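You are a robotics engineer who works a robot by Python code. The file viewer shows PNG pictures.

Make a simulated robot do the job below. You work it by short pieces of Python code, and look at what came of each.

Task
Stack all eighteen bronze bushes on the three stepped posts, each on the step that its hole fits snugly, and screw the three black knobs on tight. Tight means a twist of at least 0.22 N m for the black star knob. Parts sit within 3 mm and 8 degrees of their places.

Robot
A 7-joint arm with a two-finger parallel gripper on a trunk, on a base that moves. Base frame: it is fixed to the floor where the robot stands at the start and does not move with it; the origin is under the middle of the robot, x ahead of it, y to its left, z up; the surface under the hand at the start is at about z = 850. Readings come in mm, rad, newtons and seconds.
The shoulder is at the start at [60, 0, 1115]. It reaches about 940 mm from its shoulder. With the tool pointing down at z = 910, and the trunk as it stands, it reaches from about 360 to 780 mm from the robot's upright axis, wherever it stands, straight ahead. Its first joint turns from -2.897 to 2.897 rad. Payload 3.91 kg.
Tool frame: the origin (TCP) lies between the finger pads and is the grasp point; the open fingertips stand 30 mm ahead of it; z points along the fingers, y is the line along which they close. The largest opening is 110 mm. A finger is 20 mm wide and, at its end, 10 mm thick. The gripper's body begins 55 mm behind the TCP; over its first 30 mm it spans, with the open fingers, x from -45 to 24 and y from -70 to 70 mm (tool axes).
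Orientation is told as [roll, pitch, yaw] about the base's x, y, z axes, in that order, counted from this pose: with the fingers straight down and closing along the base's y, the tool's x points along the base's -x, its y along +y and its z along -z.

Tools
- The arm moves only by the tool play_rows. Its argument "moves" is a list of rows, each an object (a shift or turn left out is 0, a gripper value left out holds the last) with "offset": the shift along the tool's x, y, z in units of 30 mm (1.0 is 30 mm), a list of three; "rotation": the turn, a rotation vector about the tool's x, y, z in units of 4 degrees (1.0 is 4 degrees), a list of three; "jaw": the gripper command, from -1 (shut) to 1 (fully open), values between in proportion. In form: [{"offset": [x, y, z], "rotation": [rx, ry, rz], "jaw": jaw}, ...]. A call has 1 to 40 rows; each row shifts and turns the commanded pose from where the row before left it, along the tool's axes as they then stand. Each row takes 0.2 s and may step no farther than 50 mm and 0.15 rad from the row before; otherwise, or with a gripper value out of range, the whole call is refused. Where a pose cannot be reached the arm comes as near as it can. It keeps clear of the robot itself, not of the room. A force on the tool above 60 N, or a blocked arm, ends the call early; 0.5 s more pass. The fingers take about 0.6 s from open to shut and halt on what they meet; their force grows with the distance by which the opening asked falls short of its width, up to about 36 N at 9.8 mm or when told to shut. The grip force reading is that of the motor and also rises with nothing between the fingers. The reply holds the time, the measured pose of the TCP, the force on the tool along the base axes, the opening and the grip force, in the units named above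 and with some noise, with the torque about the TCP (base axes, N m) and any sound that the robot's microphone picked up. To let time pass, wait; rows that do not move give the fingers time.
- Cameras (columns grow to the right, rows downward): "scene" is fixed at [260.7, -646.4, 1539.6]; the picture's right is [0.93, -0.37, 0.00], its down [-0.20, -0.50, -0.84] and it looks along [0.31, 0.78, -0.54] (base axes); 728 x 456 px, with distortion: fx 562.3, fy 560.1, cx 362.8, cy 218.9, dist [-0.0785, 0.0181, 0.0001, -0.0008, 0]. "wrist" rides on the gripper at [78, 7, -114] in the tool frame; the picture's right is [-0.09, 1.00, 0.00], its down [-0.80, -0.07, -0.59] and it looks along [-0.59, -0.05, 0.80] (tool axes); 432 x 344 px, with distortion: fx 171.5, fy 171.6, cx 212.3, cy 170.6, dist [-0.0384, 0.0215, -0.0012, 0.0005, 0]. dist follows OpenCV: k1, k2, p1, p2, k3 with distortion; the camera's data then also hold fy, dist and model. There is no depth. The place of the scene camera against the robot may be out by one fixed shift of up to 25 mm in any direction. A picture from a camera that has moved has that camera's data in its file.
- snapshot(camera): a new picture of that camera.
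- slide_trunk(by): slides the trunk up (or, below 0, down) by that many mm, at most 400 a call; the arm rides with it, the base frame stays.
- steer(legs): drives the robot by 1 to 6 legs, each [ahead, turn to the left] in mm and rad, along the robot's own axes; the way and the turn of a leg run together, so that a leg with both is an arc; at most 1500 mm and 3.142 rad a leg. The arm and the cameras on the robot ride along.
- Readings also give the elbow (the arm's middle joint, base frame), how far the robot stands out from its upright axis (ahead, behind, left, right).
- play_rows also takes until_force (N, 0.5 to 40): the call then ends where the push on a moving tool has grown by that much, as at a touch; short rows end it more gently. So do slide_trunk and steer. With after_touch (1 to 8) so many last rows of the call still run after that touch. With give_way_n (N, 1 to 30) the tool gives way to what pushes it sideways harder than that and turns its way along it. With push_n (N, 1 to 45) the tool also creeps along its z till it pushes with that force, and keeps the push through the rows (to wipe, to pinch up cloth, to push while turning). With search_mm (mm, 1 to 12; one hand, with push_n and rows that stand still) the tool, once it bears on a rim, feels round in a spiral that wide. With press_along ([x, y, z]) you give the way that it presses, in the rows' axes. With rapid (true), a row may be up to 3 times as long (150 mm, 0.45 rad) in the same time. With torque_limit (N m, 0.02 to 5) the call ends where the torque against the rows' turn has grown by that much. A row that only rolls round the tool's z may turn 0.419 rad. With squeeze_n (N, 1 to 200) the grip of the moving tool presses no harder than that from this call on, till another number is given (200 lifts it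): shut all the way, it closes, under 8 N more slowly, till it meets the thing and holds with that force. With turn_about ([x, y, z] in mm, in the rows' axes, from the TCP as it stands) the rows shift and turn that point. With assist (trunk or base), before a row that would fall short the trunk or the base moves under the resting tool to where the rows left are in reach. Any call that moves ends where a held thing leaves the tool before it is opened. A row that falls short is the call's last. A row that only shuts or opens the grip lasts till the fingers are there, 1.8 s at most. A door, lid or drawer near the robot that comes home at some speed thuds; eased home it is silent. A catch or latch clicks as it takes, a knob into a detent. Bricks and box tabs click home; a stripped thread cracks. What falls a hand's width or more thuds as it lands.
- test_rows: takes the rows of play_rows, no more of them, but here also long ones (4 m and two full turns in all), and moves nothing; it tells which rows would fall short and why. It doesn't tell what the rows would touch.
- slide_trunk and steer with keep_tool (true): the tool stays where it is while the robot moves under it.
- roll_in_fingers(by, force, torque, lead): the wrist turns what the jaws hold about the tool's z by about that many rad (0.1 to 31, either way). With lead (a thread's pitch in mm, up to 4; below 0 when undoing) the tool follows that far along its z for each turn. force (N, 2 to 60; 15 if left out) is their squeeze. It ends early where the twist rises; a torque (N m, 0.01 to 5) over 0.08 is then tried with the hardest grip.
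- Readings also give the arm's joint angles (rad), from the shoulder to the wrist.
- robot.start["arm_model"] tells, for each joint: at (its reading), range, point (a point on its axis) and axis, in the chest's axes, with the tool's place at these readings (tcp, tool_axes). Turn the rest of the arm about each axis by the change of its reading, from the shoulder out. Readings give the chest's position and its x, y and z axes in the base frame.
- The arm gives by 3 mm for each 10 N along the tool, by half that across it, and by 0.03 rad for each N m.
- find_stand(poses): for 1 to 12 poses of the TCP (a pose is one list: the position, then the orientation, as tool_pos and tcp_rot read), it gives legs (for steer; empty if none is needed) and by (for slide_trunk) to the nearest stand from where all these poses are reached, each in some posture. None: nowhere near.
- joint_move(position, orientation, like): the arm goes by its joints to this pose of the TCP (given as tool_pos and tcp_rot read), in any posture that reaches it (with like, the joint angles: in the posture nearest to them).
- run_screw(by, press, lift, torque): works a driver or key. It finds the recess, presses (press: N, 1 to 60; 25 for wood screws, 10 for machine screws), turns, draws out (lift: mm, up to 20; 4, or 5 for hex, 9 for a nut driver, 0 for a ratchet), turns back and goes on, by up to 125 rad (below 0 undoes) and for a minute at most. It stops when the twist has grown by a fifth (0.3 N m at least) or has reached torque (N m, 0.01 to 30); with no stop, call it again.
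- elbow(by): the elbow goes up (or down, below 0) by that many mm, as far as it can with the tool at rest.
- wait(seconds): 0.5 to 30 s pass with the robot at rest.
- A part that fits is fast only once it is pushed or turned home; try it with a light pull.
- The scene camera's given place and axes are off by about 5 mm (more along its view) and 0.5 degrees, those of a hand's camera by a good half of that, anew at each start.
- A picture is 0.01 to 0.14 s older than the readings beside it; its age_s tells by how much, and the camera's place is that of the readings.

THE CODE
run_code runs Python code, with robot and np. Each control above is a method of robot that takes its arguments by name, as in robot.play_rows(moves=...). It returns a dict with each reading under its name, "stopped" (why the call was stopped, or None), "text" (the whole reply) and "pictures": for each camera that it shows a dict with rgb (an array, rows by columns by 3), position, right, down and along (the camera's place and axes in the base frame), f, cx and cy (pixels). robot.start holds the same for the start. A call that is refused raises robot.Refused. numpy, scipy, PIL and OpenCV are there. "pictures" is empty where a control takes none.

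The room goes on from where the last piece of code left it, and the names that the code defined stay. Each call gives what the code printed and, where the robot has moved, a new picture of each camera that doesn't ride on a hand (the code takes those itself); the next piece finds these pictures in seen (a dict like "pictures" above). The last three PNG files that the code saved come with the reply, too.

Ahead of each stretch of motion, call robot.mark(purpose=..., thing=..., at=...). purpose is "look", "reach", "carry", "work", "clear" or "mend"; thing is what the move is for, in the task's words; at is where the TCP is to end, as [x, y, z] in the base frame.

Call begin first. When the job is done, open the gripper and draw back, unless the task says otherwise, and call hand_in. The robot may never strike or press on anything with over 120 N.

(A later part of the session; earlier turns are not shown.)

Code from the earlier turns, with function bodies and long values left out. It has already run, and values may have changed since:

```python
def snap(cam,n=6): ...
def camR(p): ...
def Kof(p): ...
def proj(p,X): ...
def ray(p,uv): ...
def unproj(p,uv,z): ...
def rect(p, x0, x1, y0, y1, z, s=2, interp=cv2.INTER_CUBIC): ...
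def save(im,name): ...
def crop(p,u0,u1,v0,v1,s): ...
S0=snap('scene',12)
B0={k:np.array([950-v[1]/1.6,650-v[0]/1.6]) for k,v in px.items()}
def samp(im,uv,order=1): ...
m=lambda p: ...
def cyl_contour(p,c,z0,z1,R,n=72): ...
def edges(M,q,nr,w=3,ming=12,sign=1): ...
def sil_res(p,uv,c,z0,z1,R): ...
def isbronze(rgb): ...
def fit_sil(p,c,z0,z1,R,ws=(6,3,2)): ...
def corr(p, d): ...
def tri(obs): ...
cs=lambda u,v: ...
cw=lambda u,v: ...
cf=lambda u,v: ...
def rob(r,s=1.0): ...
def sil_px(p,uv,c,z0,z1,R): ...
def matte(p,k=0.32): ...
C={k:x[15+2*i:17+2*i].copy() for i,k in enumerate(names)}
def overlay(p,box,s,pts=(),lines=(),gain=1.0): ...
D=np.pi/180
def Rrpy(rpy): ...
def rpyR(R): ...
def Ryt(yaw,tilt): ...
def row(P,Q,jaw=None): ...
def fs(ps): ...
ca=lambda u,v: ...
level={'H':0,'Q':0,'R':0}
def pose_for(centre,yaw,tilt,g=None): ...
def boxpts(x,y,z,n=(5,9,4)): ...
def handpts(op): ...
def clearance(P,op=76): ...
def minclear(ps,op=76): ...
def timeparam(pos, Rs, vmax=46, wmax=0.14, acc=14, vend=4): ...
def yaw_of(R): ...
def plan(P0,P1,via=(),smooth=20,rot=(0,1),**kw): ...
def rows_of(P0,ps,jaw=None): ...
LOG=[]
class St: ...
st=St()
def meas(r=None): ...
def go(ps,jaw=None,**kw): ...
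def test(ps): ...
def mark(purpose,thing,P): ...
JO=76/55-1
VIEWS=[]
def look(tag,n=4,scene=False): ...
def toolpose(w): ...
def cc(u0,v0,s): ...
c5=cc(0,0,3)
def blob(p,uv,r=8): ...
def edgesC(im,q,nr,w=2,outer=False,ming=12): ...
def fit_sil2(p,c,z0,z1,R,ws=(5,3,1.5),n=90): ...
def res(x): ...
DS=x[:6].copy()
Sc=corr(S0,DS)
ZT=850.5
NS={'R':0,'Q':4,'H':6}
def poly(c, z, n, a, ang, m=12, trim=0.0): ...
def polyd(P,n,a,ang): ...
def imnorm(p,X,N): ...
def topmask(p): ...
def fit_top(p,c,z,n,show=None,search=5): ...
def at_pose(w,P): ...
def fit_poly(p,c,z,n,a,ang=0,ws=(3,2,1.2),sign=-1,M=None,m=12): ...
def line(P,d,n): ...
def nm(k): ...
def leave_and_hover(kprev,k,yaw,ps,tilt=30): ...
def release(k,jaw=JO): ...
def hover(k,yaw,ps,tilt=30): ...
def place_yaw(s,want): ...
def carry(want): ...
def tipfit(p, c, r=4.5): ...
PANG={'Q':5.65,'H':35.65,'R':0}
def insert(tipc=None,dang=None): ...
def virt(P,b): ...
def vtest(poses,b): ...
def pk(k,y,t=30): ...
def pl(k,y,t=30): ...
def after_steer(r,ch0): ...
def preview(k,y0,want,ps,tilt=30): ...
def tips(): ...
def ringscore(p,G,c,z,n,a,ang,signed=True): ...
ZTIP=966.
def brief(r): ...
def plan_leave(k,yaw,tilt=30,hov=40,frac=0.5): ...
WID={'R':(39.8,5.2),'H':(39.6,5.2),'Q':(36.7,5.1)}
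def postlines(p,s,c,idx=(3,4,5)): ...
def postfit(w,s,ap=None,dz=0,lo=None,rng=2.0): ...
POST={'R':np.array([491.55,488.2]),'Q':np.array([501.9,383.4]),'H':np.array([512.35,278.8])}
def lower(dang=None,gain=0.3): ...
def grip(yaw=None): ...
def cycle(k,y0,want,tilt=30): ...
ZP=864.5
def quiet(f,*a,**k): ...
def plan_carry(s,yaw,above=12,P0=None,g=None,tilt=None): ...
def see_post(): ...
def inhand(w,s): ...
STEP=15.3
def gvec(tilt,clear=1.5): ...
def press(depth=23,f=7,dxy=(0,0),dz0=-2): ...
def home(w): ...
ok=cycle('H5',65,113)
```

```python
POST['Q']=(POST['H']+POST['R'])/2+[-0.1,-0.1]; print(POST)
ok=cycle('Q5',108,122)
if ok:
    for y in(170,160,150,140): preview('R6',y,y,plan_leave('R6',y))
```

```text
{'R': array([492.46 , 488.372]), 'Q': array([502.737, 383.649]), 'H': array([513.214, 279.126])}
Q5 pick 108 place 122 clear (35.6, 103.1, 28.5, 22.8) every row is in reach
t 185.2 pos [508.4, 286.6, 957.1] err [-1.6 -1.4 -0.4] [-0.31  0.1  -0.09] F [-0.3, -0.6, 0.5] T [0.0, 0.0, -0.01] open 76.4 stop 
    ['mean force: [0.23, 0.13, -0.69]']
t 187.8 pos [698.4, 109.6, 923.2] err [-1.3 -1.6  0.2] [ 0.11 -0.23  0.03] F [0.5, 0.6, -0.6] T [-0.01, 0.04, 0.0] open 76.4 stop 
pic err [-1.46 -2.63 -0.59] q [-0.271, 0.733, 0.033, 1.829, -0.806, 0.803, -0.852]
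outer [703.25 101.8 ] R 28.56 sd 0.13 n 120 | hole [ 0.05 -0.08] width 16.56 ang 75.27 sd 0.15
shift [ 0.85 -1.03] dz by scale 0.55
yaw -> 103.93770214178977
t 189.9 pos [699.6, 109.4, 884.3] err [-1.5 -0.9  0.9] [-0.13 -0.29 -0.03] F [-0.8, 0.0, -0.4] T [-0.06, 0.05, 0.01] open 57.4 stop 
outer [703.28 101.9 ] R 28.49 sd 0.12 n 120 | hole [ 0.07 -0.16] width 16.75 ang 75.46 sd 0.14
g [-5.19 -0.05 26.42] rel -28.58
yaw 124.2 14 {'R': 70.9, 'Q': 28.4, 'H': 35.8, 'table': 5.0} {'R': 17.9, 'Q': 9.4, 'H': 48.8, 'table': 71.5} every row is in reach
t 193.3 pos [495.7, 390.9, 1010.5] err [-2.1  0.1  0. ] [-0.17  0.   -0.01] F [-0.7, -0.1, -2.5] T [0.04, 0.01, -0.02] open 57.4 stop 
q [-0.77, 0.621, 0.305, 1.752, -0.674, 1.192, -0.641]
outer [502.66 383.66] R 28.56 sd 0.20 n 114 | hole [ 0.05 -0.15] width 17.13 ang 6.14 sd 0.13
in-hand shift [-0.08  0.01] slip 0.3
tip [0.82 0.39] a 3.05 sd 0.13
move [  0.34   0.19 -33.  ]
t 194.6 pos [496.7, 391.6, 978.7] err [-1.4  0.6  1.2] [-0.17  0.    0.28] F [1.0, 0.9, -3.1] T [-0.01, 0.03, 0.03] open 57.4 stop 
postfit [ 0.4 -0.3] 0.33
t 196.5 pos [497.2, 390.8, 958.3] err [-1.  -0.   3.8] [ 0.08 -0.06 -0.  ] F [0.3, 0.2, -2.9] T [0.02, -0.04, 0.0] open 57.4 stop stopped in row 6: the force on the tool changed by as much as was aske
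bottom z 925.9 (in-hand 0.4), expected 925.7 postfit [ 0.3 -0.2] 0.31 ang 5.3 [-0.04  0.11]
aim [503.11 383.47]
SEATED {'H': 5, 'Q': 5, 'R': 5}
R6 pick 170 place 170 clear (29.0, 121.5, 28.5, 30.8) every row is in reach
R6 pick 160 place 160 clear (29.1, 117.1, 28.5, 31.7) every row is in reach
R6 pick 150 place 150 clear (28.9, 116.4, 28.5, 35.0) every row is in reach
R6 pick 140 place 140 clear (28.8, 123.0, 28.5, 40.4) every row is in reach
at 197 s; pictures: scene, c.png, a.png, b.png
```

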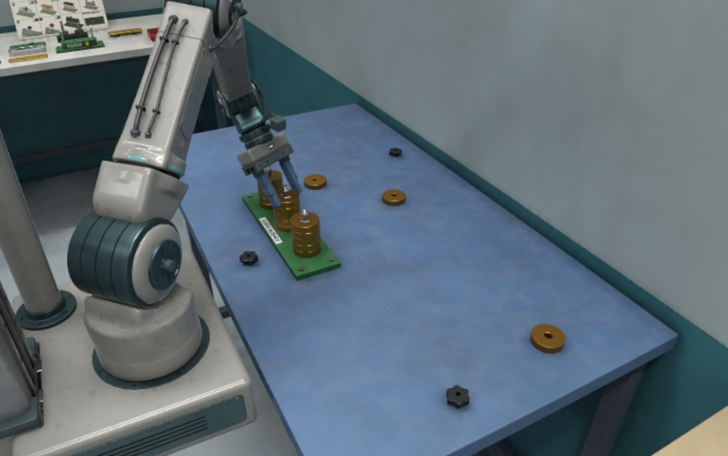

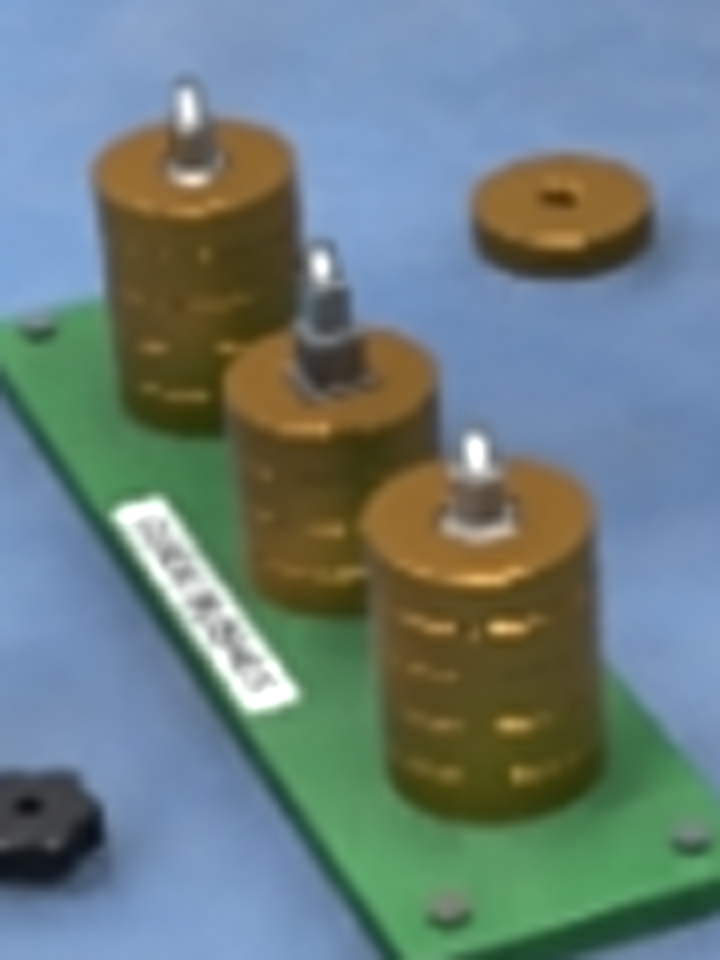

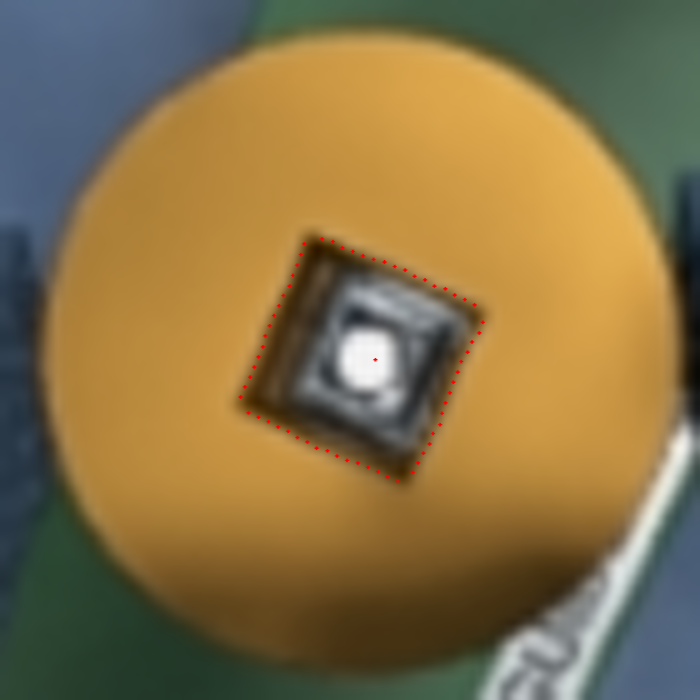

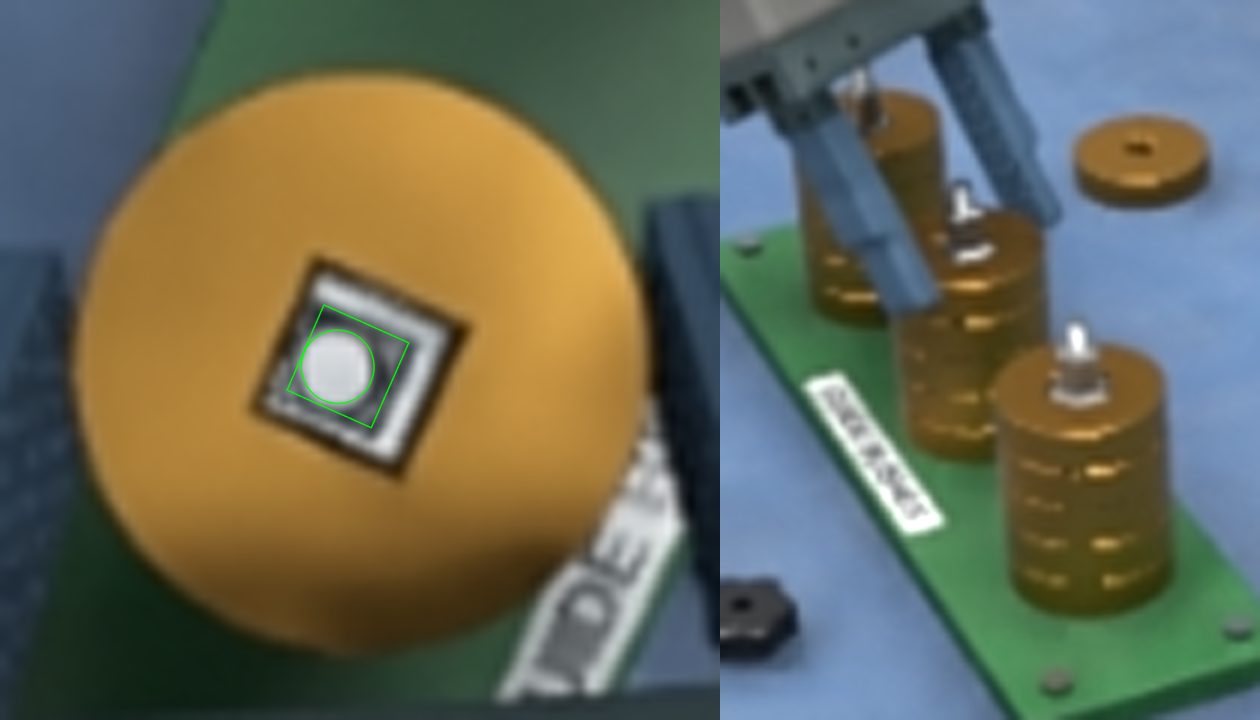

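```python
plan_carry.__defaults__=(8,None,None,None)
def fetch6(k,y0,want,tilt=30):
    ps=plan_leave(k,y0,tilt); assert preview(k,y0,want,ps,tilt)
    if st.r['opening']<70: release(st.k)
    hover(k,y0,ps,tilt)
    save(crop(snap('scene',4),245,335,155,275,8)*1.3,'c.png')
    wd=2*st.o['a']*28.48/st.o['R']; ex=WID[k[0]][0]-WID[k[0]][1]*(int(k[1])-1); assert abs(wd-ex)<1.8,(wd,ex)
    grip(y0); carry(want)
def put6(gain=0.45,dang=None):
    s=st.k[0]; o=st.o; p=st.p
    t=tipfit(p,POST[s],2.5); print('tip',(t['c']-POST[s]).round(2),(t['c0']-POST[s]).round(2),'a %.2f sd %.2f'%(t['a'],t['sd']))
    assert 2.0<t['a']<3.6 and t['sd']<0.45 and np.linalg.norm(t['c']-POST[s])<2.2 and np.linalg.norm(o['c']-o['ch'])<0.7
    tgt=POST[s]+gain*(t['c']-POST[s]); c=np.r_[0.6*o['c']+0.4*o['ch'],o['z']-7]; st.g=st.cmd[1].T@(c-st.cmd[0])
    if s!='R':
        per=360/NS[s]; da=((PANG[s]-o['ang']+per/2)%per-per/2); assert abs(da)<3,da
    ok=press(c[2]-7-(ZP+5*STEP)+4,dxy=tgt-c[:2])
    if ok: level[s]+=1
    print('SEATED' if ok else 'NOT SEATED',level); return ok
POST['R']=POST['R']+[0.3,-0.1]
fetch6('R6',150,150); ok=put6()
if ok:
    for y in(200,190,180,170,150,140,130): preview('Q6',y,165,plan_leave('Q6',y))
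```

```text
R6 pick 150 place 150 clear (28.9, 116.4, 26.8, 34.8) every row is in reach
t 197.1 pos [496.1, 388.8, 958.4] err [-2.1 -2.   0.4] [-0.01 -0.13 -0.  ] F [0.1, 0.0, 0.5] T [0.0, -0.03, 0.01] open 76.2 stop 
    ['mean force: [0.31, 0.01, -1.14]']
t 199.8 pos [762.5, 422.9, 923.8] err [-3.1 -0.2  0.8] [-0.01  0.18  0.17] F [-0.2, 0.3, -0.6] T [-0.03, -0.01, 0.0] open 76.2 stop 
pic err [-1.95 -1.3   0.88] q [-0.541, 1.08, 0.265, 1.1, -0.901, 1.021, -1.36]
outer [776.42 419.28] R 28.46 sd 0.14 n 120 | hole [ 0.07 -0.16] width 14.38 ang 0.00 sd 0.10
shift [3.21 0.56] dz by scale -0.14
t 201.9 pos [767.2, 423.0, 884.8] err [-1.6 -0.7  1.6] [0.07 0.13 0.23] F [0.0, -0.1, 1.0] T [-0.1, 0.04, 0.0] open 57.3 stop 
outer [776.1  419.49] R 28.44 sd 0.17 n 120 | hole [ 0.11 -0.21] width 14.50 ang 0.00 sd 0.13
g [-5.45 -0.02 26.28] rel -150.00
yaw 150.0 13 {'R': 26.8, 'Q': 61.0, 'H': 145.4, 'table': 4.8} {'R': 9.4, 'Q': 32.2, 'H': 134.7, 'table': 85.5} every row is in reach
t 203.6 pos [704.6, 438.3, 1005.7] err [219.1 -54.2  -0.8] [ 0.19 -0.07 -0.17] F [0.3, -0.7, 0.0] T [0.0, 0.05, 0.02] open 0.3 stop stopped in row 6: the held thing left the tool; the commanded pose is 
Traceback (most recent call last):
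  File "code56", line 21, in <module>
    fetch6('R6',150,150); ok=put6()
    ~~~~~~^^^^^^^^^^^^^^
  File "code56", line 9, in fetch6
    grip(y0); carry(want)
              ~~~~~^^^^^^
  File "code23", line 28, in carry
    r=go(ps); assert not r['stopped']; st.yaw=yaw
                     ^^^^^^^^^^^^^^^^
AssertionError
at 204 s; pictures: scene, a.png, c.png
```

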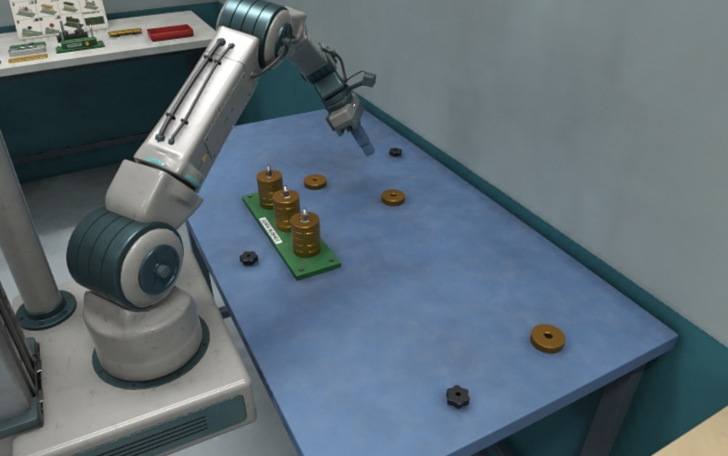

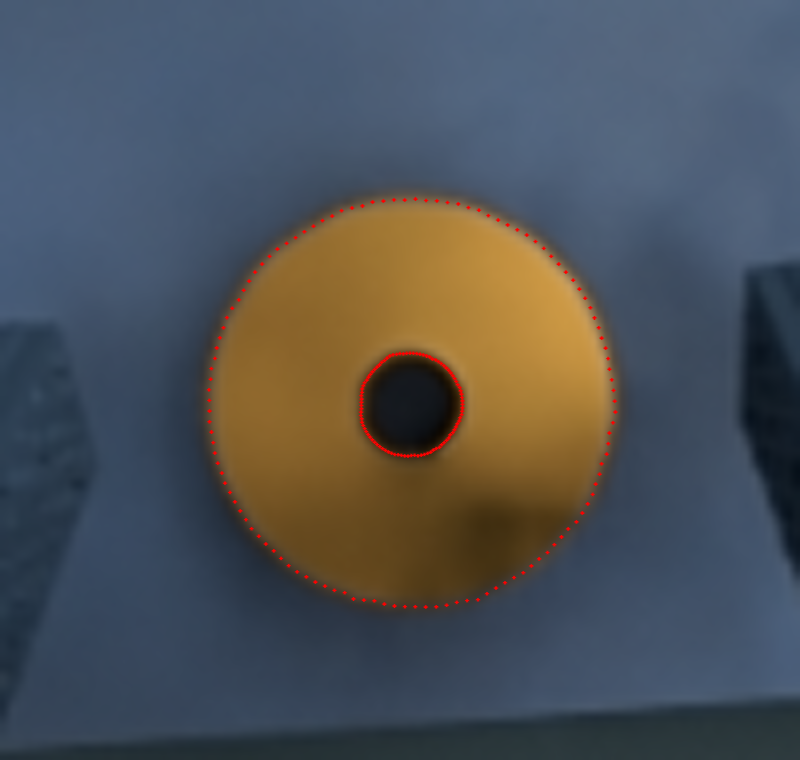

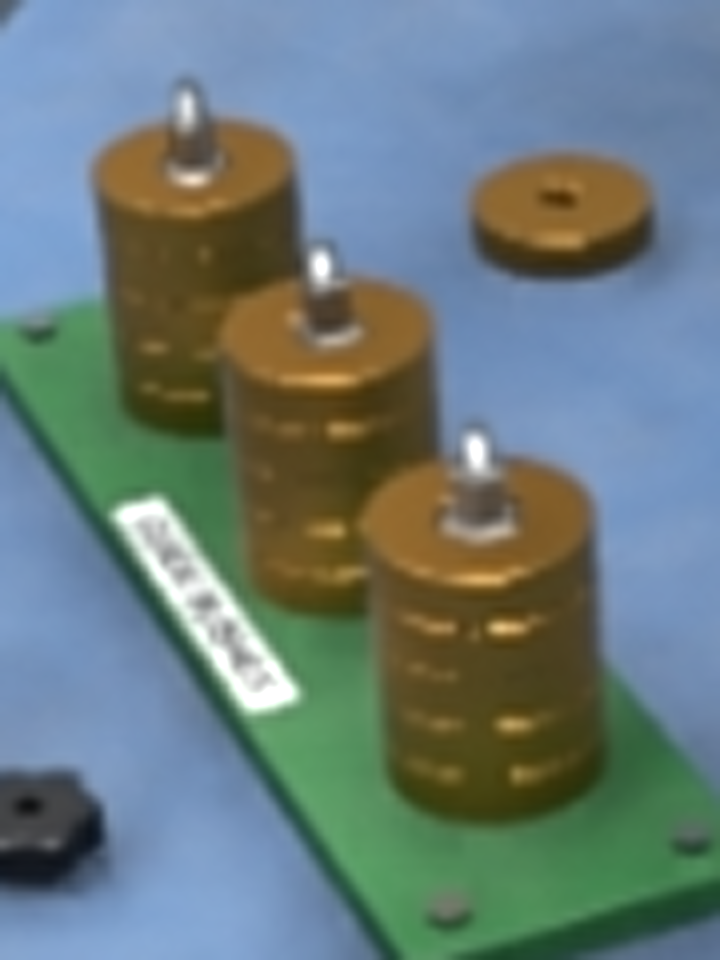

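```python
print(st.r['text'])
w=look('after slip',4,scene=True); TP=toolpose(w); print(TP[0],rpyR(TP[1])/D)
p=at_pose(w,((TP[0]+meas()[0])/2,Ryt(150,30)))
o=fit_top(p,C['R6'],ZT+15,0,'a.png',search=8); print(o['c'])
Sn=corr(w['scene'],DS); print(fit_sil2(Sn,C['R6']-[3,2],850.7,864.4,28.5,(3,2,1.5))[0],fit_sil2(Sc,C['R6']-[3,2],850.7,864.4,28.5,(3,2,1.5))[0])
C['R6']=o['c']
save(crop(w,0,432,0,344,3),'b.png')
for t in(0,5,10):
    ps=plan(st.cmd,pose_for([*C['R6'],ZT+47],150,t)); preview('R6',150,150,ps,t)
    print(test([pk('Q6',150,t)]),test([pk('H6',120,t)]))
```

```text
time: 203.6
tool_pos: [704.6, 438.3, 1005.7]
tcp_rot: [-0.004, 0.523, 2.613]
contact_force: [0.3, -0.7, 0.0]
ft_torque: [0.0, 0.05, 0.02]
opening: 0.3
gripper_force: 26.1
joint angles: [-0.593, 0.883, 0.286, 1.251, -0.853, 1.098, -1.312]
elbow: [438.2, 224.1, 1328.6]
joints allow a turn about the tool's z of: [5.236, -1.745]
trunk travel left (down, up): [-560.0, 50.0]
robot x, y, heading: [140.8, 7.4, 0.097]
stands out: [632.0, 253.0, 491.0, 258.0]
chest position: [139.6, 7.0, 1115.9]
chest axes: [[0.9952, 0.0982, -0.0004], [-0.0982, 0.9952, -0.0003], [0.0004, 0.0004, 1.0]]
stopped in row 6: the held thing left the tool; the commanded pose is now the measured one
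[ 706.995  436.312 1004.394] [ -0.238  30.09  149.613]
outer [772.65 417.94] R 28.29 sd 0.15 n 120 | hole [-0.11  0.06] width 14.25 ang 0.00 sd 0.17
[772.654 417.941]
[768.773 417.142] [770.211 416.663]
R6 pick 150 place 150 clear (134.9, 167.0, 26.7, 35.5) every row is in reach
every row is in reach every row is in reach
R6 pick 150 place 150 clear (137.3, 158.9, 27.1, 34.9) every row is in reach
every row is in reach every row is in reach
R6 pick 150 place 150 clear (134.5, 151.2, 27.5, 34.5) every row is in reach
every row is in reach every row is in reach
at 204 s; pictures: scene, a.png, b.png
```

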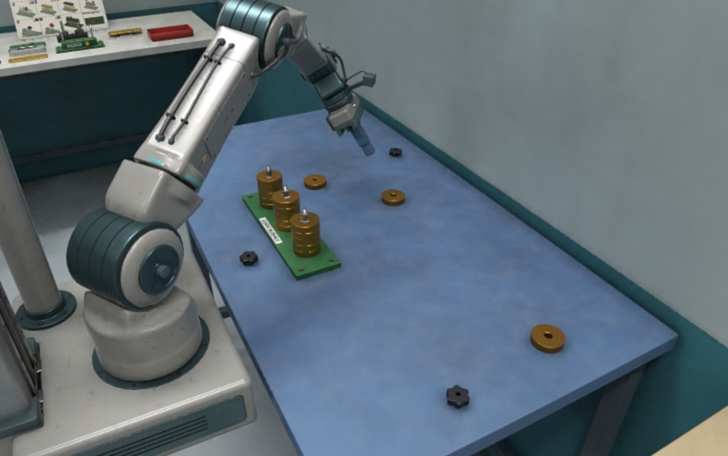

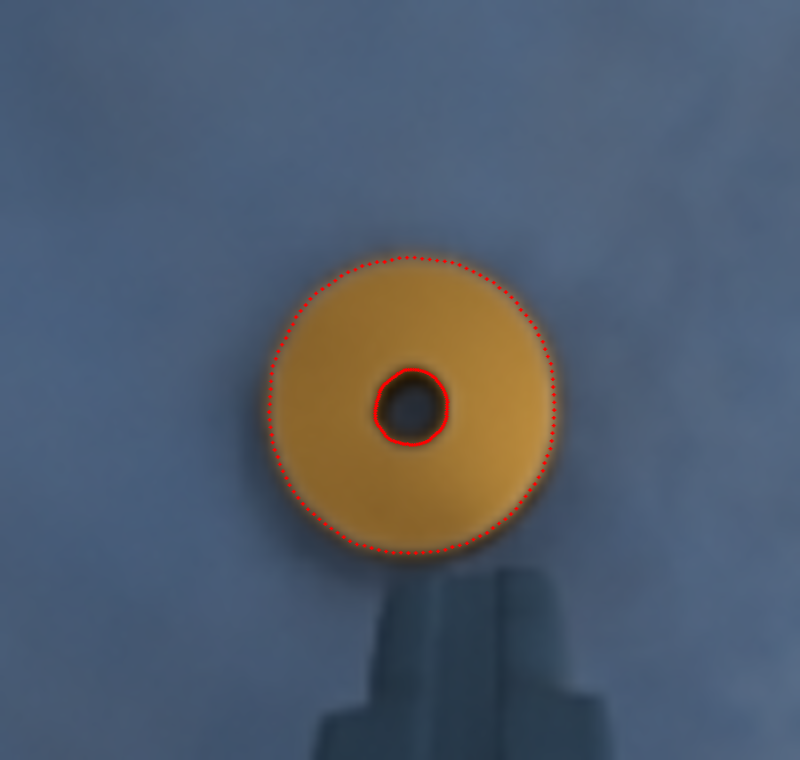

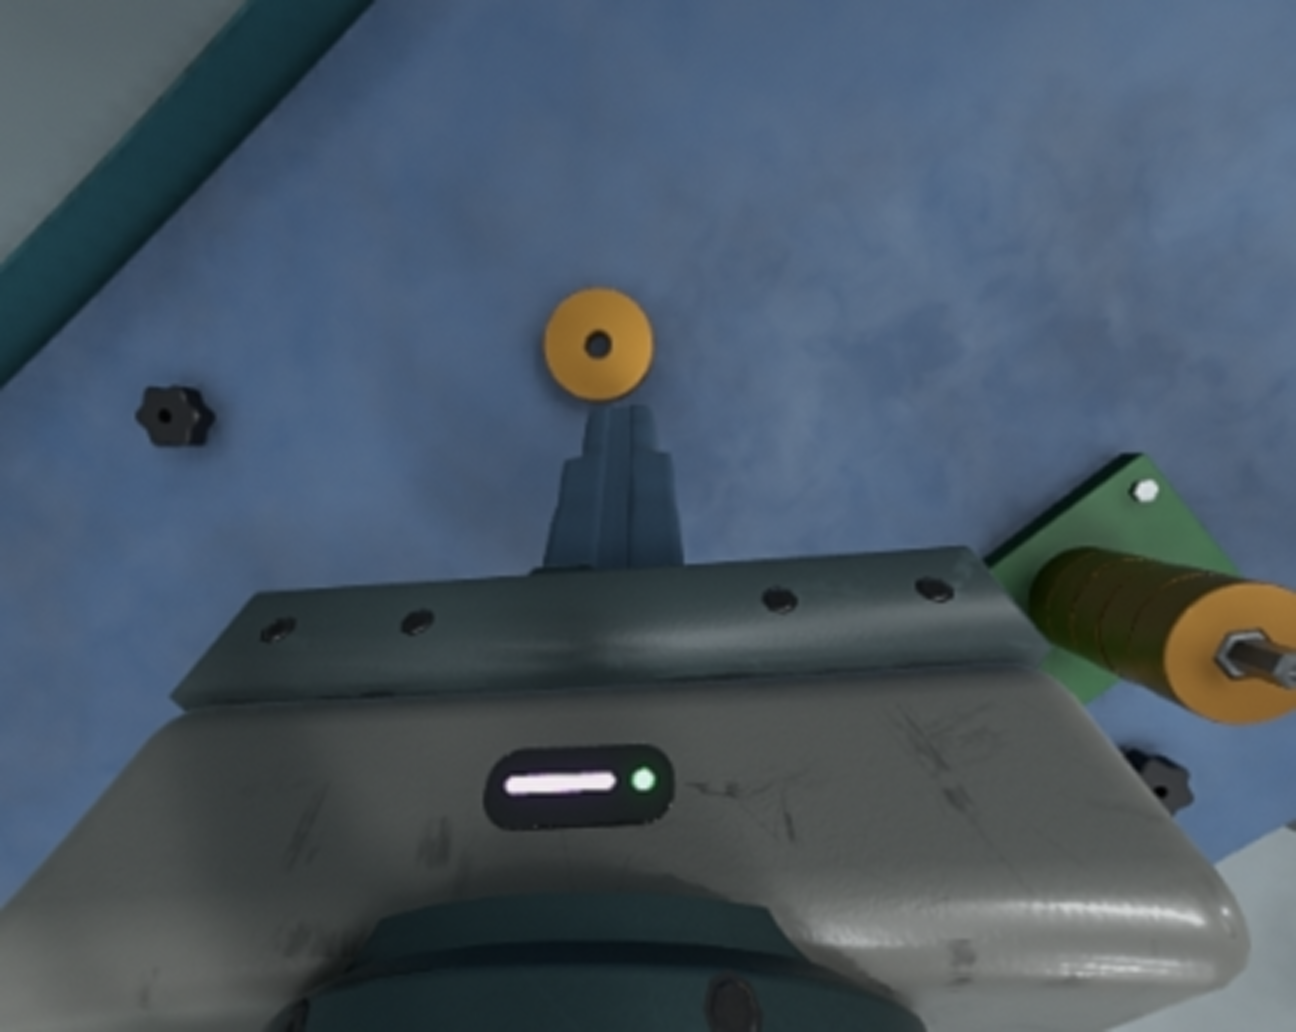

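```python
st.cmd=(np.array([705.4,437.5,1005.4]),Rrpy(np.array([-0.23,30.0,149.67])*D))
POST={'R':np.array([491.3,488.2]),'Q':np.array([501.8,383.5]),'H':np.array([512.2,278.9])}
K3uv=blob(w,c5(165,415),4); print(tri([(p,K3uv),(Sc,proj(S0,[*B0['K3'],862]))]),unproj(p,K3uv,866.5)); C['K3']=unproj(p,K3uv,866.5)[0,:2]
def vpose(xy,z,yaw): return (np.array([xy[0],xy[1],z],float),Ryt(yaw,0))
ZG=ZT+30+1.8
def vhover(k,yaw,ps,purpose='reach'):
    mark(purpose,nm(k),vpose(C[k],ZG,yaw))
    r=go(ps,JO); assert not r['stopped']; st.k=k; st.yaw=yaw; st.tilt=0
    w=look('hover '+k); p=at_pose(w,st.cmd); print('pic err',(toolpose(w)[0]-st.cmd[0]).round(2),'q',r['joint angles'])
    st.o=fit_top(p,C[k],ZT+15,NS[k[0]],'a.png',search=3.5); print('shift',(st.o['c']-C[k]).round(2))
    return w
Ph=vpose(C['R6'],ZG+36,150); ps=plan(st.cmd,Ph); print(len(ps),minclear(ps),test(ps))
w=vhover('R6',150,ps,'mend')
```

```text
(array([881.621, 641.169, 861.386]), [array([0.33, 0.4 ]), array([ 0.24, -0.1 ])]) [[879.262 637.246 866.5  ]]
7 {'R': 150.3, 'Q': 127.2, 'H': 165.2, 'table': 37.8} every row is in reach
t 205.7 pos [771.9, 418.9, 919.1] err [-0.8  1.   0.8] [-0.11  0.26  0.12] F [-0.1, 0.9, 0.2] T [-0.01, 0.02, -0.02] open 76.4 stop 
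pic err [ 0.1  -2.2  -0.01] q [-0.328, 1.227, 0.532, 0.794, -0.534, 1.223, -1.799]
outer [773.86 418.43] R 28.24 sd 0.11 n 120 | hole [-0.04  0.04] width 14.24 ang 0.00 sd 0.20
shift [1.21 0.49]
at 206 s; pictures: scene, a.png
```

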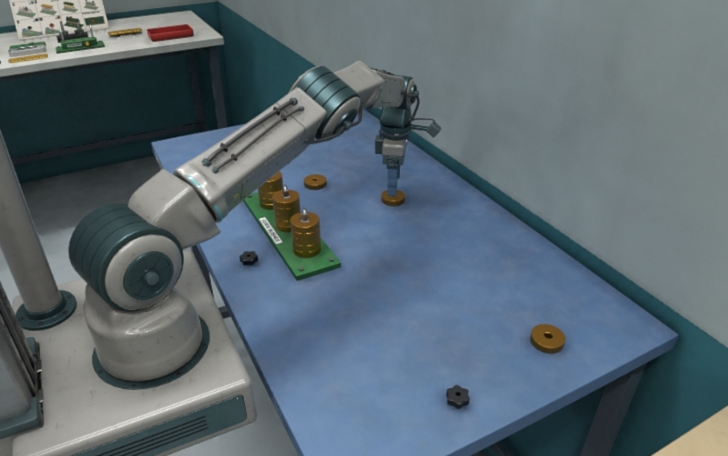

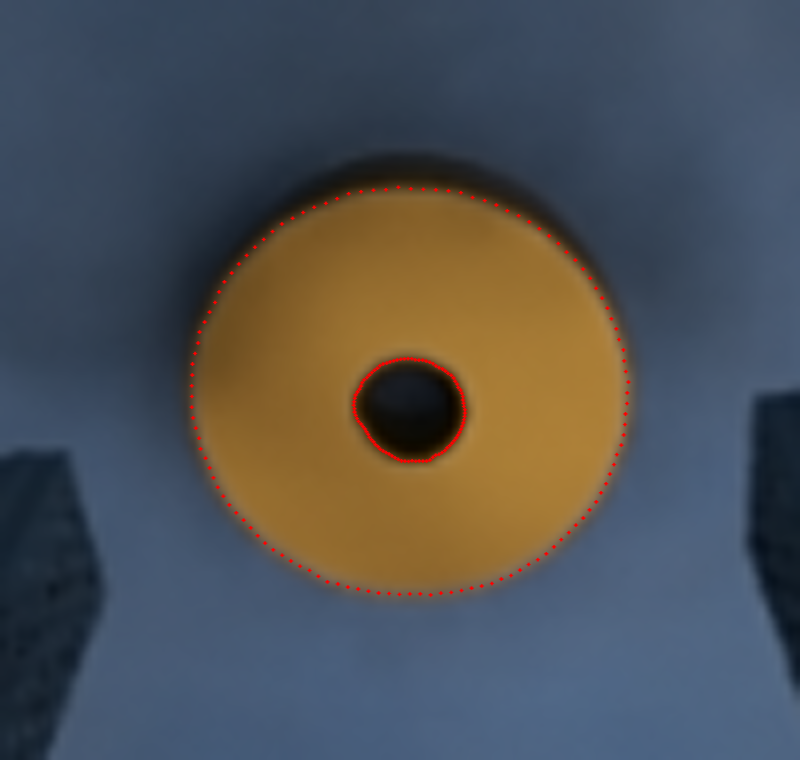

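```python
def vgrip(yaw=None):
    k=st.k; o=st.o; yaw=st.yaw if yaw is None else yaw
    Pg=vpose(o['c'],ZG,yaw); ps=plan(st.cmd,Pg,via=[Pg[0]+[0,0,20]],smooth=8,vmax=25,acc=10,rot=(0,0.7))
    r=go(ps+[Pg],[JO]*len(ps)+[-1]); assert not r['stopped'] and 55<r['opening']<59.5
    w=look('grip '+k); ez=(meas()[0][2]+toolpose(w)[0][2]+0.8)/2-ZG; st.ztop=ZG+0.7*ez-(ZT+15)
    p=at_pose(w,st.cmd); o2=fit_top(p,o['c'],ZG-st.ztop,NS[k[0]],search=3); per=360/max(NS[k[0]],1); da=(o['ang']-o2['ang']+per/2)%per-per/2
    st.g=st.cmd[1].T@(np.r_[o2['c'],o2['z']-8]-st.cmd[0]); st.rel=o2['ang']+0.4*da-yaw; st.yaw=yaw; st.Rg=o2['R']
    print('g',st.g.round(2),'rel %.2f'%st.rel)
def vcarry(want):
    s=st.k[0]; yaw=place_yaw(s,want); ps=plan_carry(s,yaw); cl=minclear(ps,58); Pp=pose_for([*POST[s],ZP+STEP*level[s]+7],yaw,0,st.g); tx=test(ps+[Pp])
    print('yaw %.1f'%yaw,len(ps),cl,tx); assert min(cl[a] for a in 'HQR')>10 and tx=='every row is in reach'
    mark('carry',nm(st.k),Pp); r=go(ps); assert not r['stopped']; st.yaw=yaw
    w=look('above '+st.k); p=st.p=at_pose(w,st.cmd); cb=st.cmd[0]+st.cmd[1]@st.g; print('pic err',(toolpose(w)[0]-st.cmd[0]).round(2))
    st.o=fit_top(p,cb,cb[2]+8,NS[s],search=3); print('in-hand shift',(st.o['c']-cb[:2]).round(2))
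    for a in 'HQR':
        if a!=s:
            try: o=quiet(fit_top,p,POST[a],ZP+STEP*level[a]-0.2,NS[a],search=2); print(a,(o['c']-POST[a]).round(2),round(o['R'],2),len(o['eo']))
            except Exception: pass
    save(overlay(p,(0,432,0,230),3.5,lines=[l for a in 'HQR' for l in postlines(p,a,POST[a],(5,))+[proj(p,poly(POST[a],ZP+STEP*level[a],0,28.3,0)[0])]]),'b.png')
    return w
vgrip(); w=vcarry(150)
```

```text
t 207.7 pos [772.4, 419.4, 883.2] err [-1.5  1.   0.9] [-0.27  0.22  0.23] F [0.1, 0.3, 0.5] T [-0.06, 0.04, 0.02] open 57.4 stop 
outer [774.   418.21] R 28.49 sd 0.36 n 117 | hole [-0.31  0.17] width 14.22 ang 0.00 sd 0.19
g [ 0.23  0.12 24.97] rel -150.00
yaw 150.0 12 {'R': 26.8, 'Q': 56.5, 'H': 142.3, 'table': 4.8} every row is in reach
t 209.6 pos [646.9, 449.1, 1025.4] err [155.7 -39.3  19.4] [-0.07  0.11  0.  ] F [-0.9, -0.4, 1.3] T [0.0, 0.05, 0.0] open 0.1 stop stopped in row 8: the held thing left the tool; the commanded pose is 
    ['heard: thud']
Traceback (most recent call last):
  File "code59", line 22, in <module>
    vgrip(); w=vcarry(150)
               ~~~~~~^^^^^
  File "code59", line 13, in vcarry
    mark('carry',nm(st.k),Pp); r=go(ps); assert not r['stopped']; st.yaw=yaw
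                                                ^^^^^^^^^^^^^^^^
AssertionError
at 210 s; pictures: scene
```

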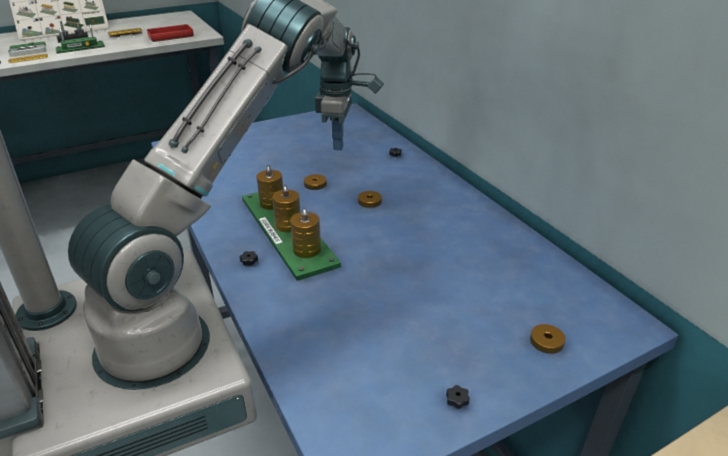

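```python
print(st.r['text'])
w=look('after slip2',4,scene=True); TP=toolpose(w); print(TP[0],rpyR(TP[1])/D)
Pm=((TP[0]+meas()[0])/2+[0,0,0.35],Rrpy((rpyR(TP[1])+rpyR(meas()[1]))/2)); st.cmd=Pm
Sn=corr(w['scene'],DS); c=unproj(Sn,[370,197],864)[0]; c=fit_sil2(Sn,c,850.7,864.4,28.5,(4,2,1.5))[0]+[3.5,1.2]; print(c)
p=at_pose(w,Pm); o=fit_top(p,c,ZT+15,0,'a.png',search=5); C['R6']=o['c']
save(crop(w,0,432,0,344,3),'b.png')
V={v['tag']:v for v in VIEWS}
save(overlay(V['grip R6'],(150,270,100,200),9,gain=1.3),'c.png')
print([(l[1]['time'],l[1]['opening'],l[1]['gripper_force']) for l in LOG[-22:]])
```

```text
time: 209.6
tool_pos: [646.9, 449.1, 1025.4]
tcp_rot: [0.002, -0.001, 2.618]
contact_force: [-0.9, -0.4, 1.3]
ft_torque: [0.0, 0.05, 0.0]
opening: 0.1
gripper_force: 28.0
joint angles: [-0.361, 0.857, 0.572, 1.255, -0.466, 1.159, -1.56]
elbow: [466.9, 167.2, 1340.6]
joints allow a turn about the tool's z of: [5.236, -1.745]
trunk travel left (down, up): [-560.0, 50.0]
robot x, y, heading: [140.9, 7.4, 0.097]
stands out: [633.0, 253.0, 451.0, 258.0]
chest position: [139.7, 6.7, 1115.9]
chest axes: [[0.9952, 0.0982, -0.0005], [-0.0982, 0.9952, 0.0], [0.0005, 0.0001, 1.0]]
heard: thud
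stopped in row 8: the held thing left the tool; the commanded pose is now the measured one
[ 646.389  448.177 1024.21 ] [  0.065   0.134 150.005]
[717.651 432.235]
outer [717.85 430.85] R 28.29 sd 0.18 n 120 | hole [-0.17 -0.12] width 14.24 ang 0.00 sd 0.13
[(169.6, 57.6, 35.9), (170.7, 57.6, 36.1), (172.8, 57.6, 36.0), (173.3, 76.0, 0.1), (176.5, 76.0, 0.2), (178.6, 57.3, 35.7), (181.4, 57.3, 36.0), (182.6, 57.3, 36.0), (184.6, 57.3, 35.8), (185.2, 76.4, 0.1), (187.8, 76.4, 0.1), (189.9, 57.4, 36.3), (193.3, 57.4, 36.2), (194.6, 57.4, 36.1), (196.5, 57.4, 36.1), (197.1, 76.2, 0.1), (199.8, 76.2, 0.1), (201.9, 57.3, 36.2), (203.6, 0.3, 26.1), (205.7, 76.4, 0.1), (207.7, 57.4, 36.3), (209.6, 0.1, 28.0)]
at 210 s; pictures: a.png, b.png, c.png
```

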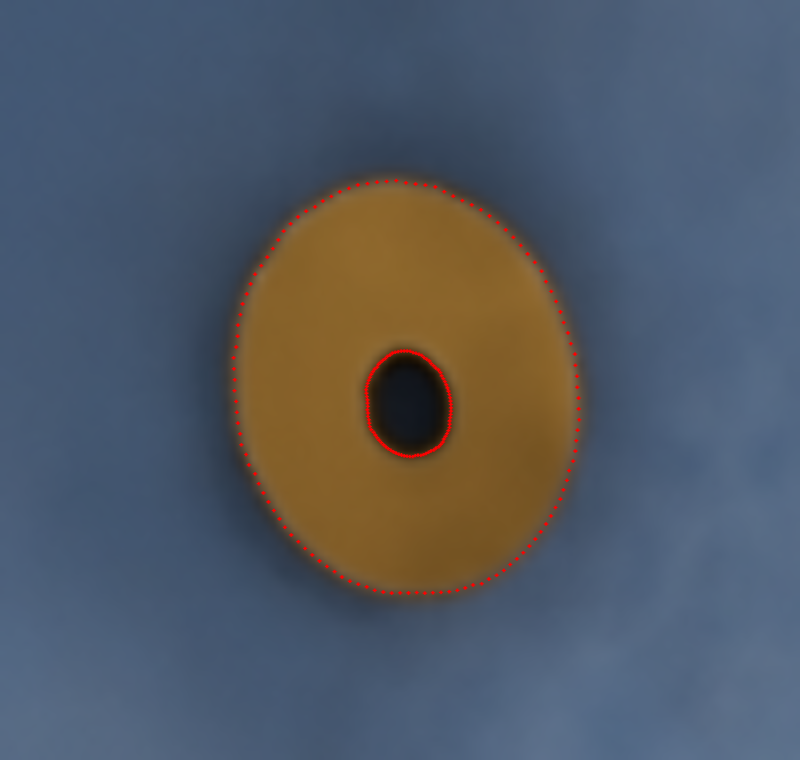

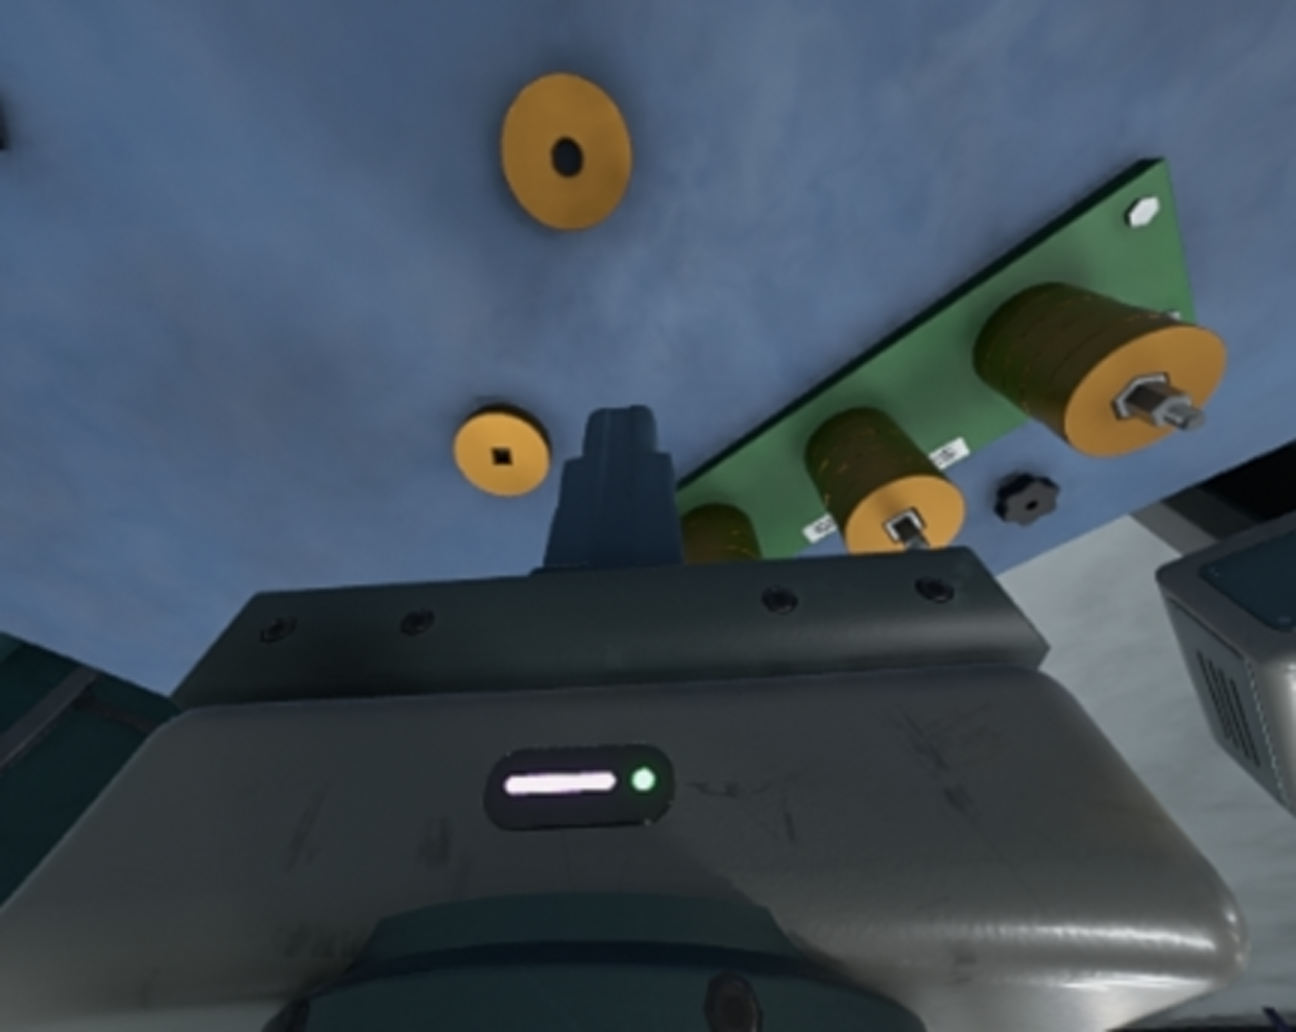

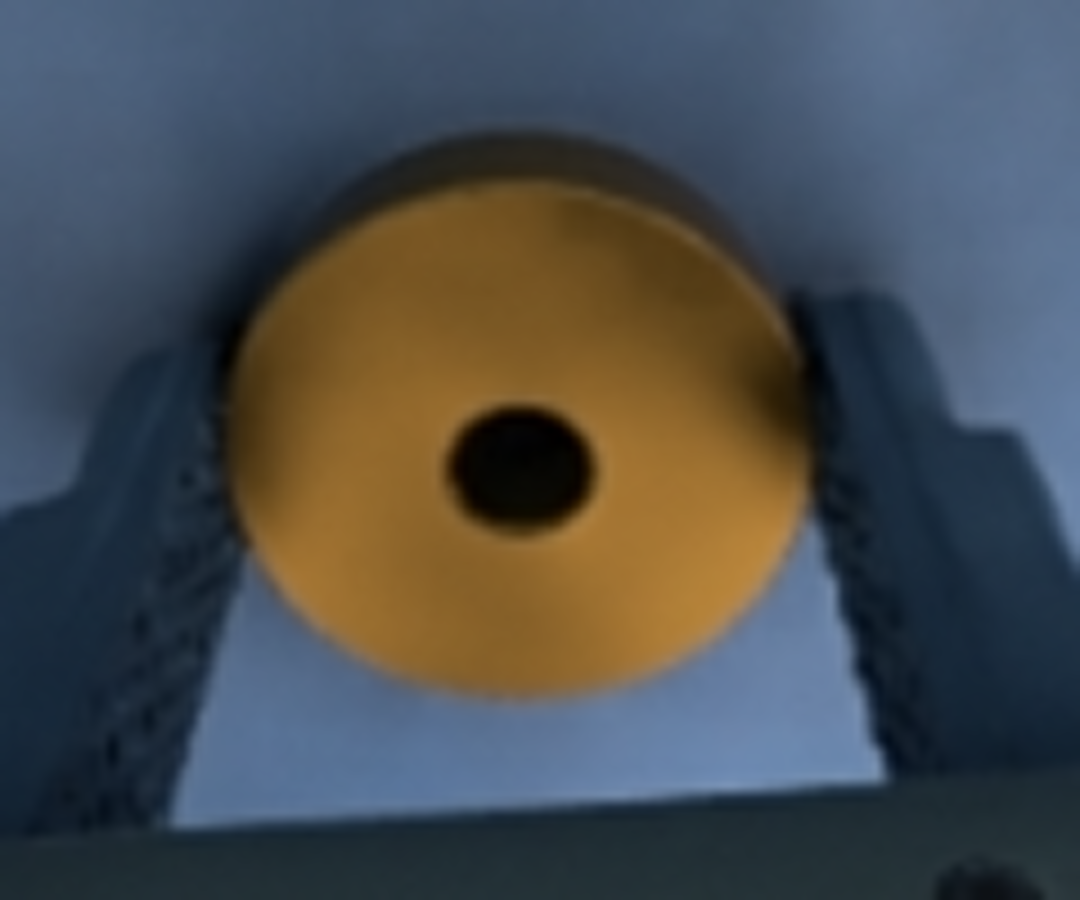

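```python
Ph=vpose(C['R6'],ZG+36,156.5); ps=plan(st.cmd,Ph); print(len(ps),minclear(ps),test(ps))
w=vhover('R6',156.5,ps,'mend'); vgrip()
def vcheck(tag):
    w=look(tag+' '+st.k); p=at_pose(w,st.cmd); cb=st.cmd[0]+st.cmd[1]@st.g
    o=fit_top(p,cb,cb[2]+8,NS[st.k[0]],search=3); d=st.cmd[1].T@np.r_[o['c']-cb[:2],0]; print('in-hand shift (tool x,y)',d[:2].round(2),'dR %.2f'%(o['R']-st.Rg)); return abs(d[0])<0.45
mark('carry',nm('R6'),pose_for([*POST['R'],ZP+STEP*5+7],156.5,0,st.g))
r=go(line(st.cmd,[0,0,8],3)); print(vcheck('lift'))
```

```text
6 {'R': 131.4, 'Q': 105.0, 'H': 147.6, 'table': 37.8} every row is in reach
t 211.2 pos [718.0, 431.4, 917.8] err [ 0.1  0.6 -0.5] [-0.22 -0.22 -0.03] F [0.1, 0.3, 0.2] T [-0.04, 0.02, 0.01] open 76.5 stop 
pic err [ 0.51 -1.07 -0.83] q [-0.33, 1.107, 0.536, 1.072, -0.545, 1.091, -1.772]
outer [718.36 431.36] R 28.28 sd 0.12 n 120 | hole [-0.04 -0.02] width 14.22 ang 0.00 sd 0.09
shift [0.5  0.51]
t 213.2 pos [717.7, 433.3, 883.7] err [-0.7  1.9  1.4] [-0.27 -0.32 -0.14] F [-0.9, -2.3, 1.7] T [0.04, -0.03, -0.03] open 57.7 stop 
outer [717.97 431.49] R 28.64 sd 0.28 n 113 | hole [-0.19 -0.21] width 13.86 ang 0.00 sd 0.20
g [-0.41  0.03 25.71] rel -156.50
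t 214.4 pos [719.0, 434.8, 892.2] err [0.6 3.4 1.9] [-0.27 -0.32 -0.14] F [-1.1, -0.1, -4.1] T [-0.01, 0.02, 0.0] open 57.7 stop 
outer [717.98 431.53] R 28.62 sd 0.34 n 114 | hole [-0.23 -0.25] width 13.87 ang 0.00 sd 0.20
in-hand shift (tool x,y) [-0.01 -0.05] dR -0.02
True
at 214 s; pictures: scene, a.png
```

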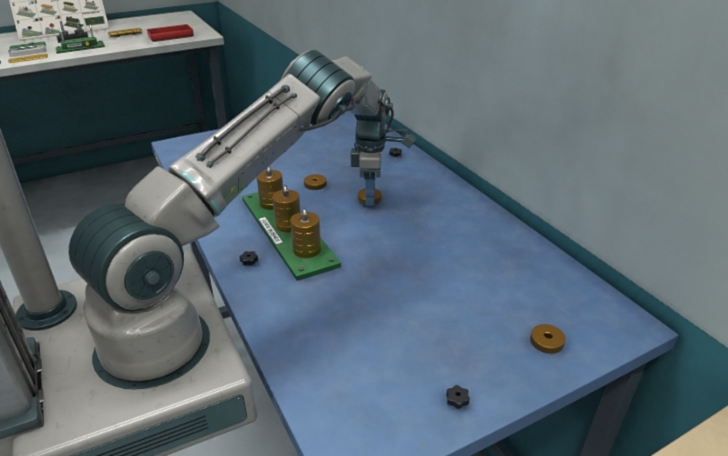

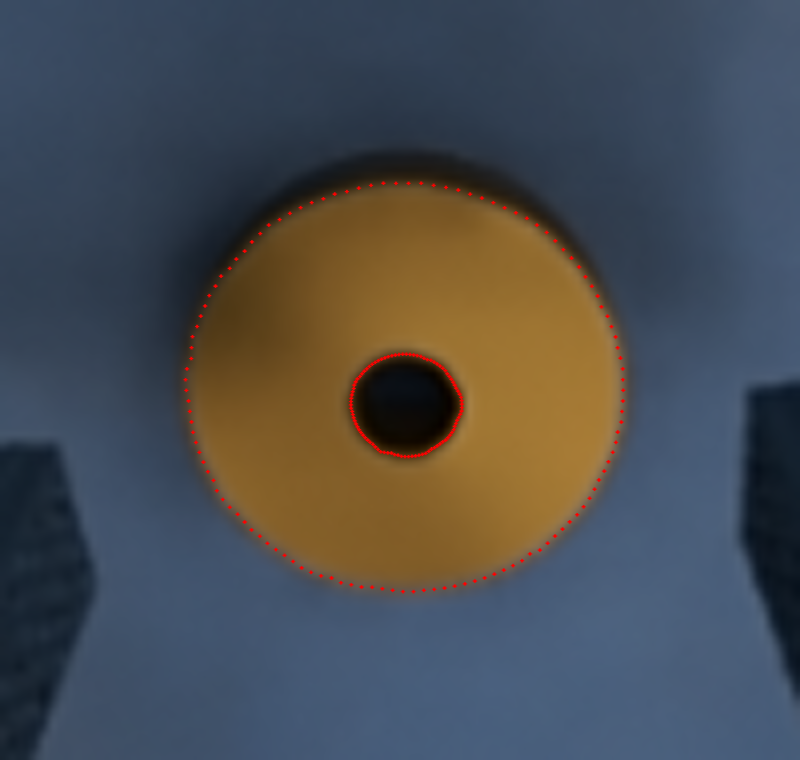

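```python
print((toolpose(VIEWS[-1])[0]-st.cmd[0]).round(2))
Pm=vpose(POST['R']+[118,-30],ZG+32,156.5); ps=plan(st.cmd,Pm,vmax=20,acc=5,vend=2); print(len(ps),minclear(ps,58))
r=go(ps); assert not r['stopped']; ok=vcheck('low'); print((toolpose(VIEWS[-1])[0]-st.cmd[0]).round(2))
def vsee():
    s=st.k[0]; w=look('above '+st.k); p=st.p=at_pose(w,st.cmd); cb=st.cmd[0]+st.cmd[1]@st.g; print('pic err',(toolpose(w)[0]-st.cmd[0]).round(2))
    st.o=fit_top(p,cb,cb[2]+8,NS[s],search=3); print('in-hand shift',(st.o['c']-cb[:2]).round(2))
    for a in 'HQR':
        if a!=s:
            try: o=quiet(fit_top,p,POST[a],ZP+STEP*level[a]-0.2,NS[a],search=2); print(a,(o['c']-POST[a]).round(2),round(o['R'],2),len(o['eo']))
            except Exception: pass
    save(overlay(p,(0,432,0,230),3.5,lines=[l for a in 'HQR' for l in postlines(p,a,POST[a],(5,))+[proj(p,poly(POST[a],ZP+STEP*level[a],0,28.3,0)[0])]]),'b.png')
    return w
if ok:
    Pa=pose_for([*POST['R'],ZTIP+8+7],156.5,0,st.g); zs=Pa[0][2]+14
    ps=plan(st.cmd,Pa,via=[np.r_[POST['R']+[85,-22],zs],np.r_[POST['R']+[12,-3],zs]],smooth=16,vmax=20,acc=5,vend=2); print(len(ps),minclear(ps,58))
    r=go(ps); assert not r['stopped']; w=vsee()
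```

```text
[-0.19  1.4  -0.89]
9 {'R': 56.7, 'Q': 37.5, 'H': 109.4, 'table': 10.7}
t 216.6 pos [609.5, 460.1, 913.5] err [ 0.2  1.9 -0.8] [-0.27 -0.32 -0.14] F [-0.2, 0.6, -2.4] T [0.0, 0.0, 0.0] open 57.7 stop 
outer [608.93 458.38] R 28.65 sd 0.40 n 105 | hole [ 0.09 -0.18] width 14.63 ang 0.00 sd 0.26
in-hand shift (tool x,y) [-0.01 -0.05] dR 0.01
[ 0.32  0.42 -0.46]
14 {'R': 27.2, 'Q': 40.6, 'H': 110.4, 'table': 37.7}
t 219.9 pos [489.7, 489.5, 1006.6] err [-2.   1.4 -0.1] [-0.32 -0.3  -0.14] F [0.9, 1.2, -2.6] T [-0.01, -0.01, -0.01] open 57.7 stop 
pic err [-0.48 -0.5  -0.36]
outer [490.91 488.53] R 28.32 sd 0.45 n 104 | hole [0.49 2.25] width 53.39 ang 0.00 sd 0.02
in-hand shift [-0.39  0.33]
Q [1.53 0.01] 28.23 118
at 220 s; pictures: scene, b.png
```

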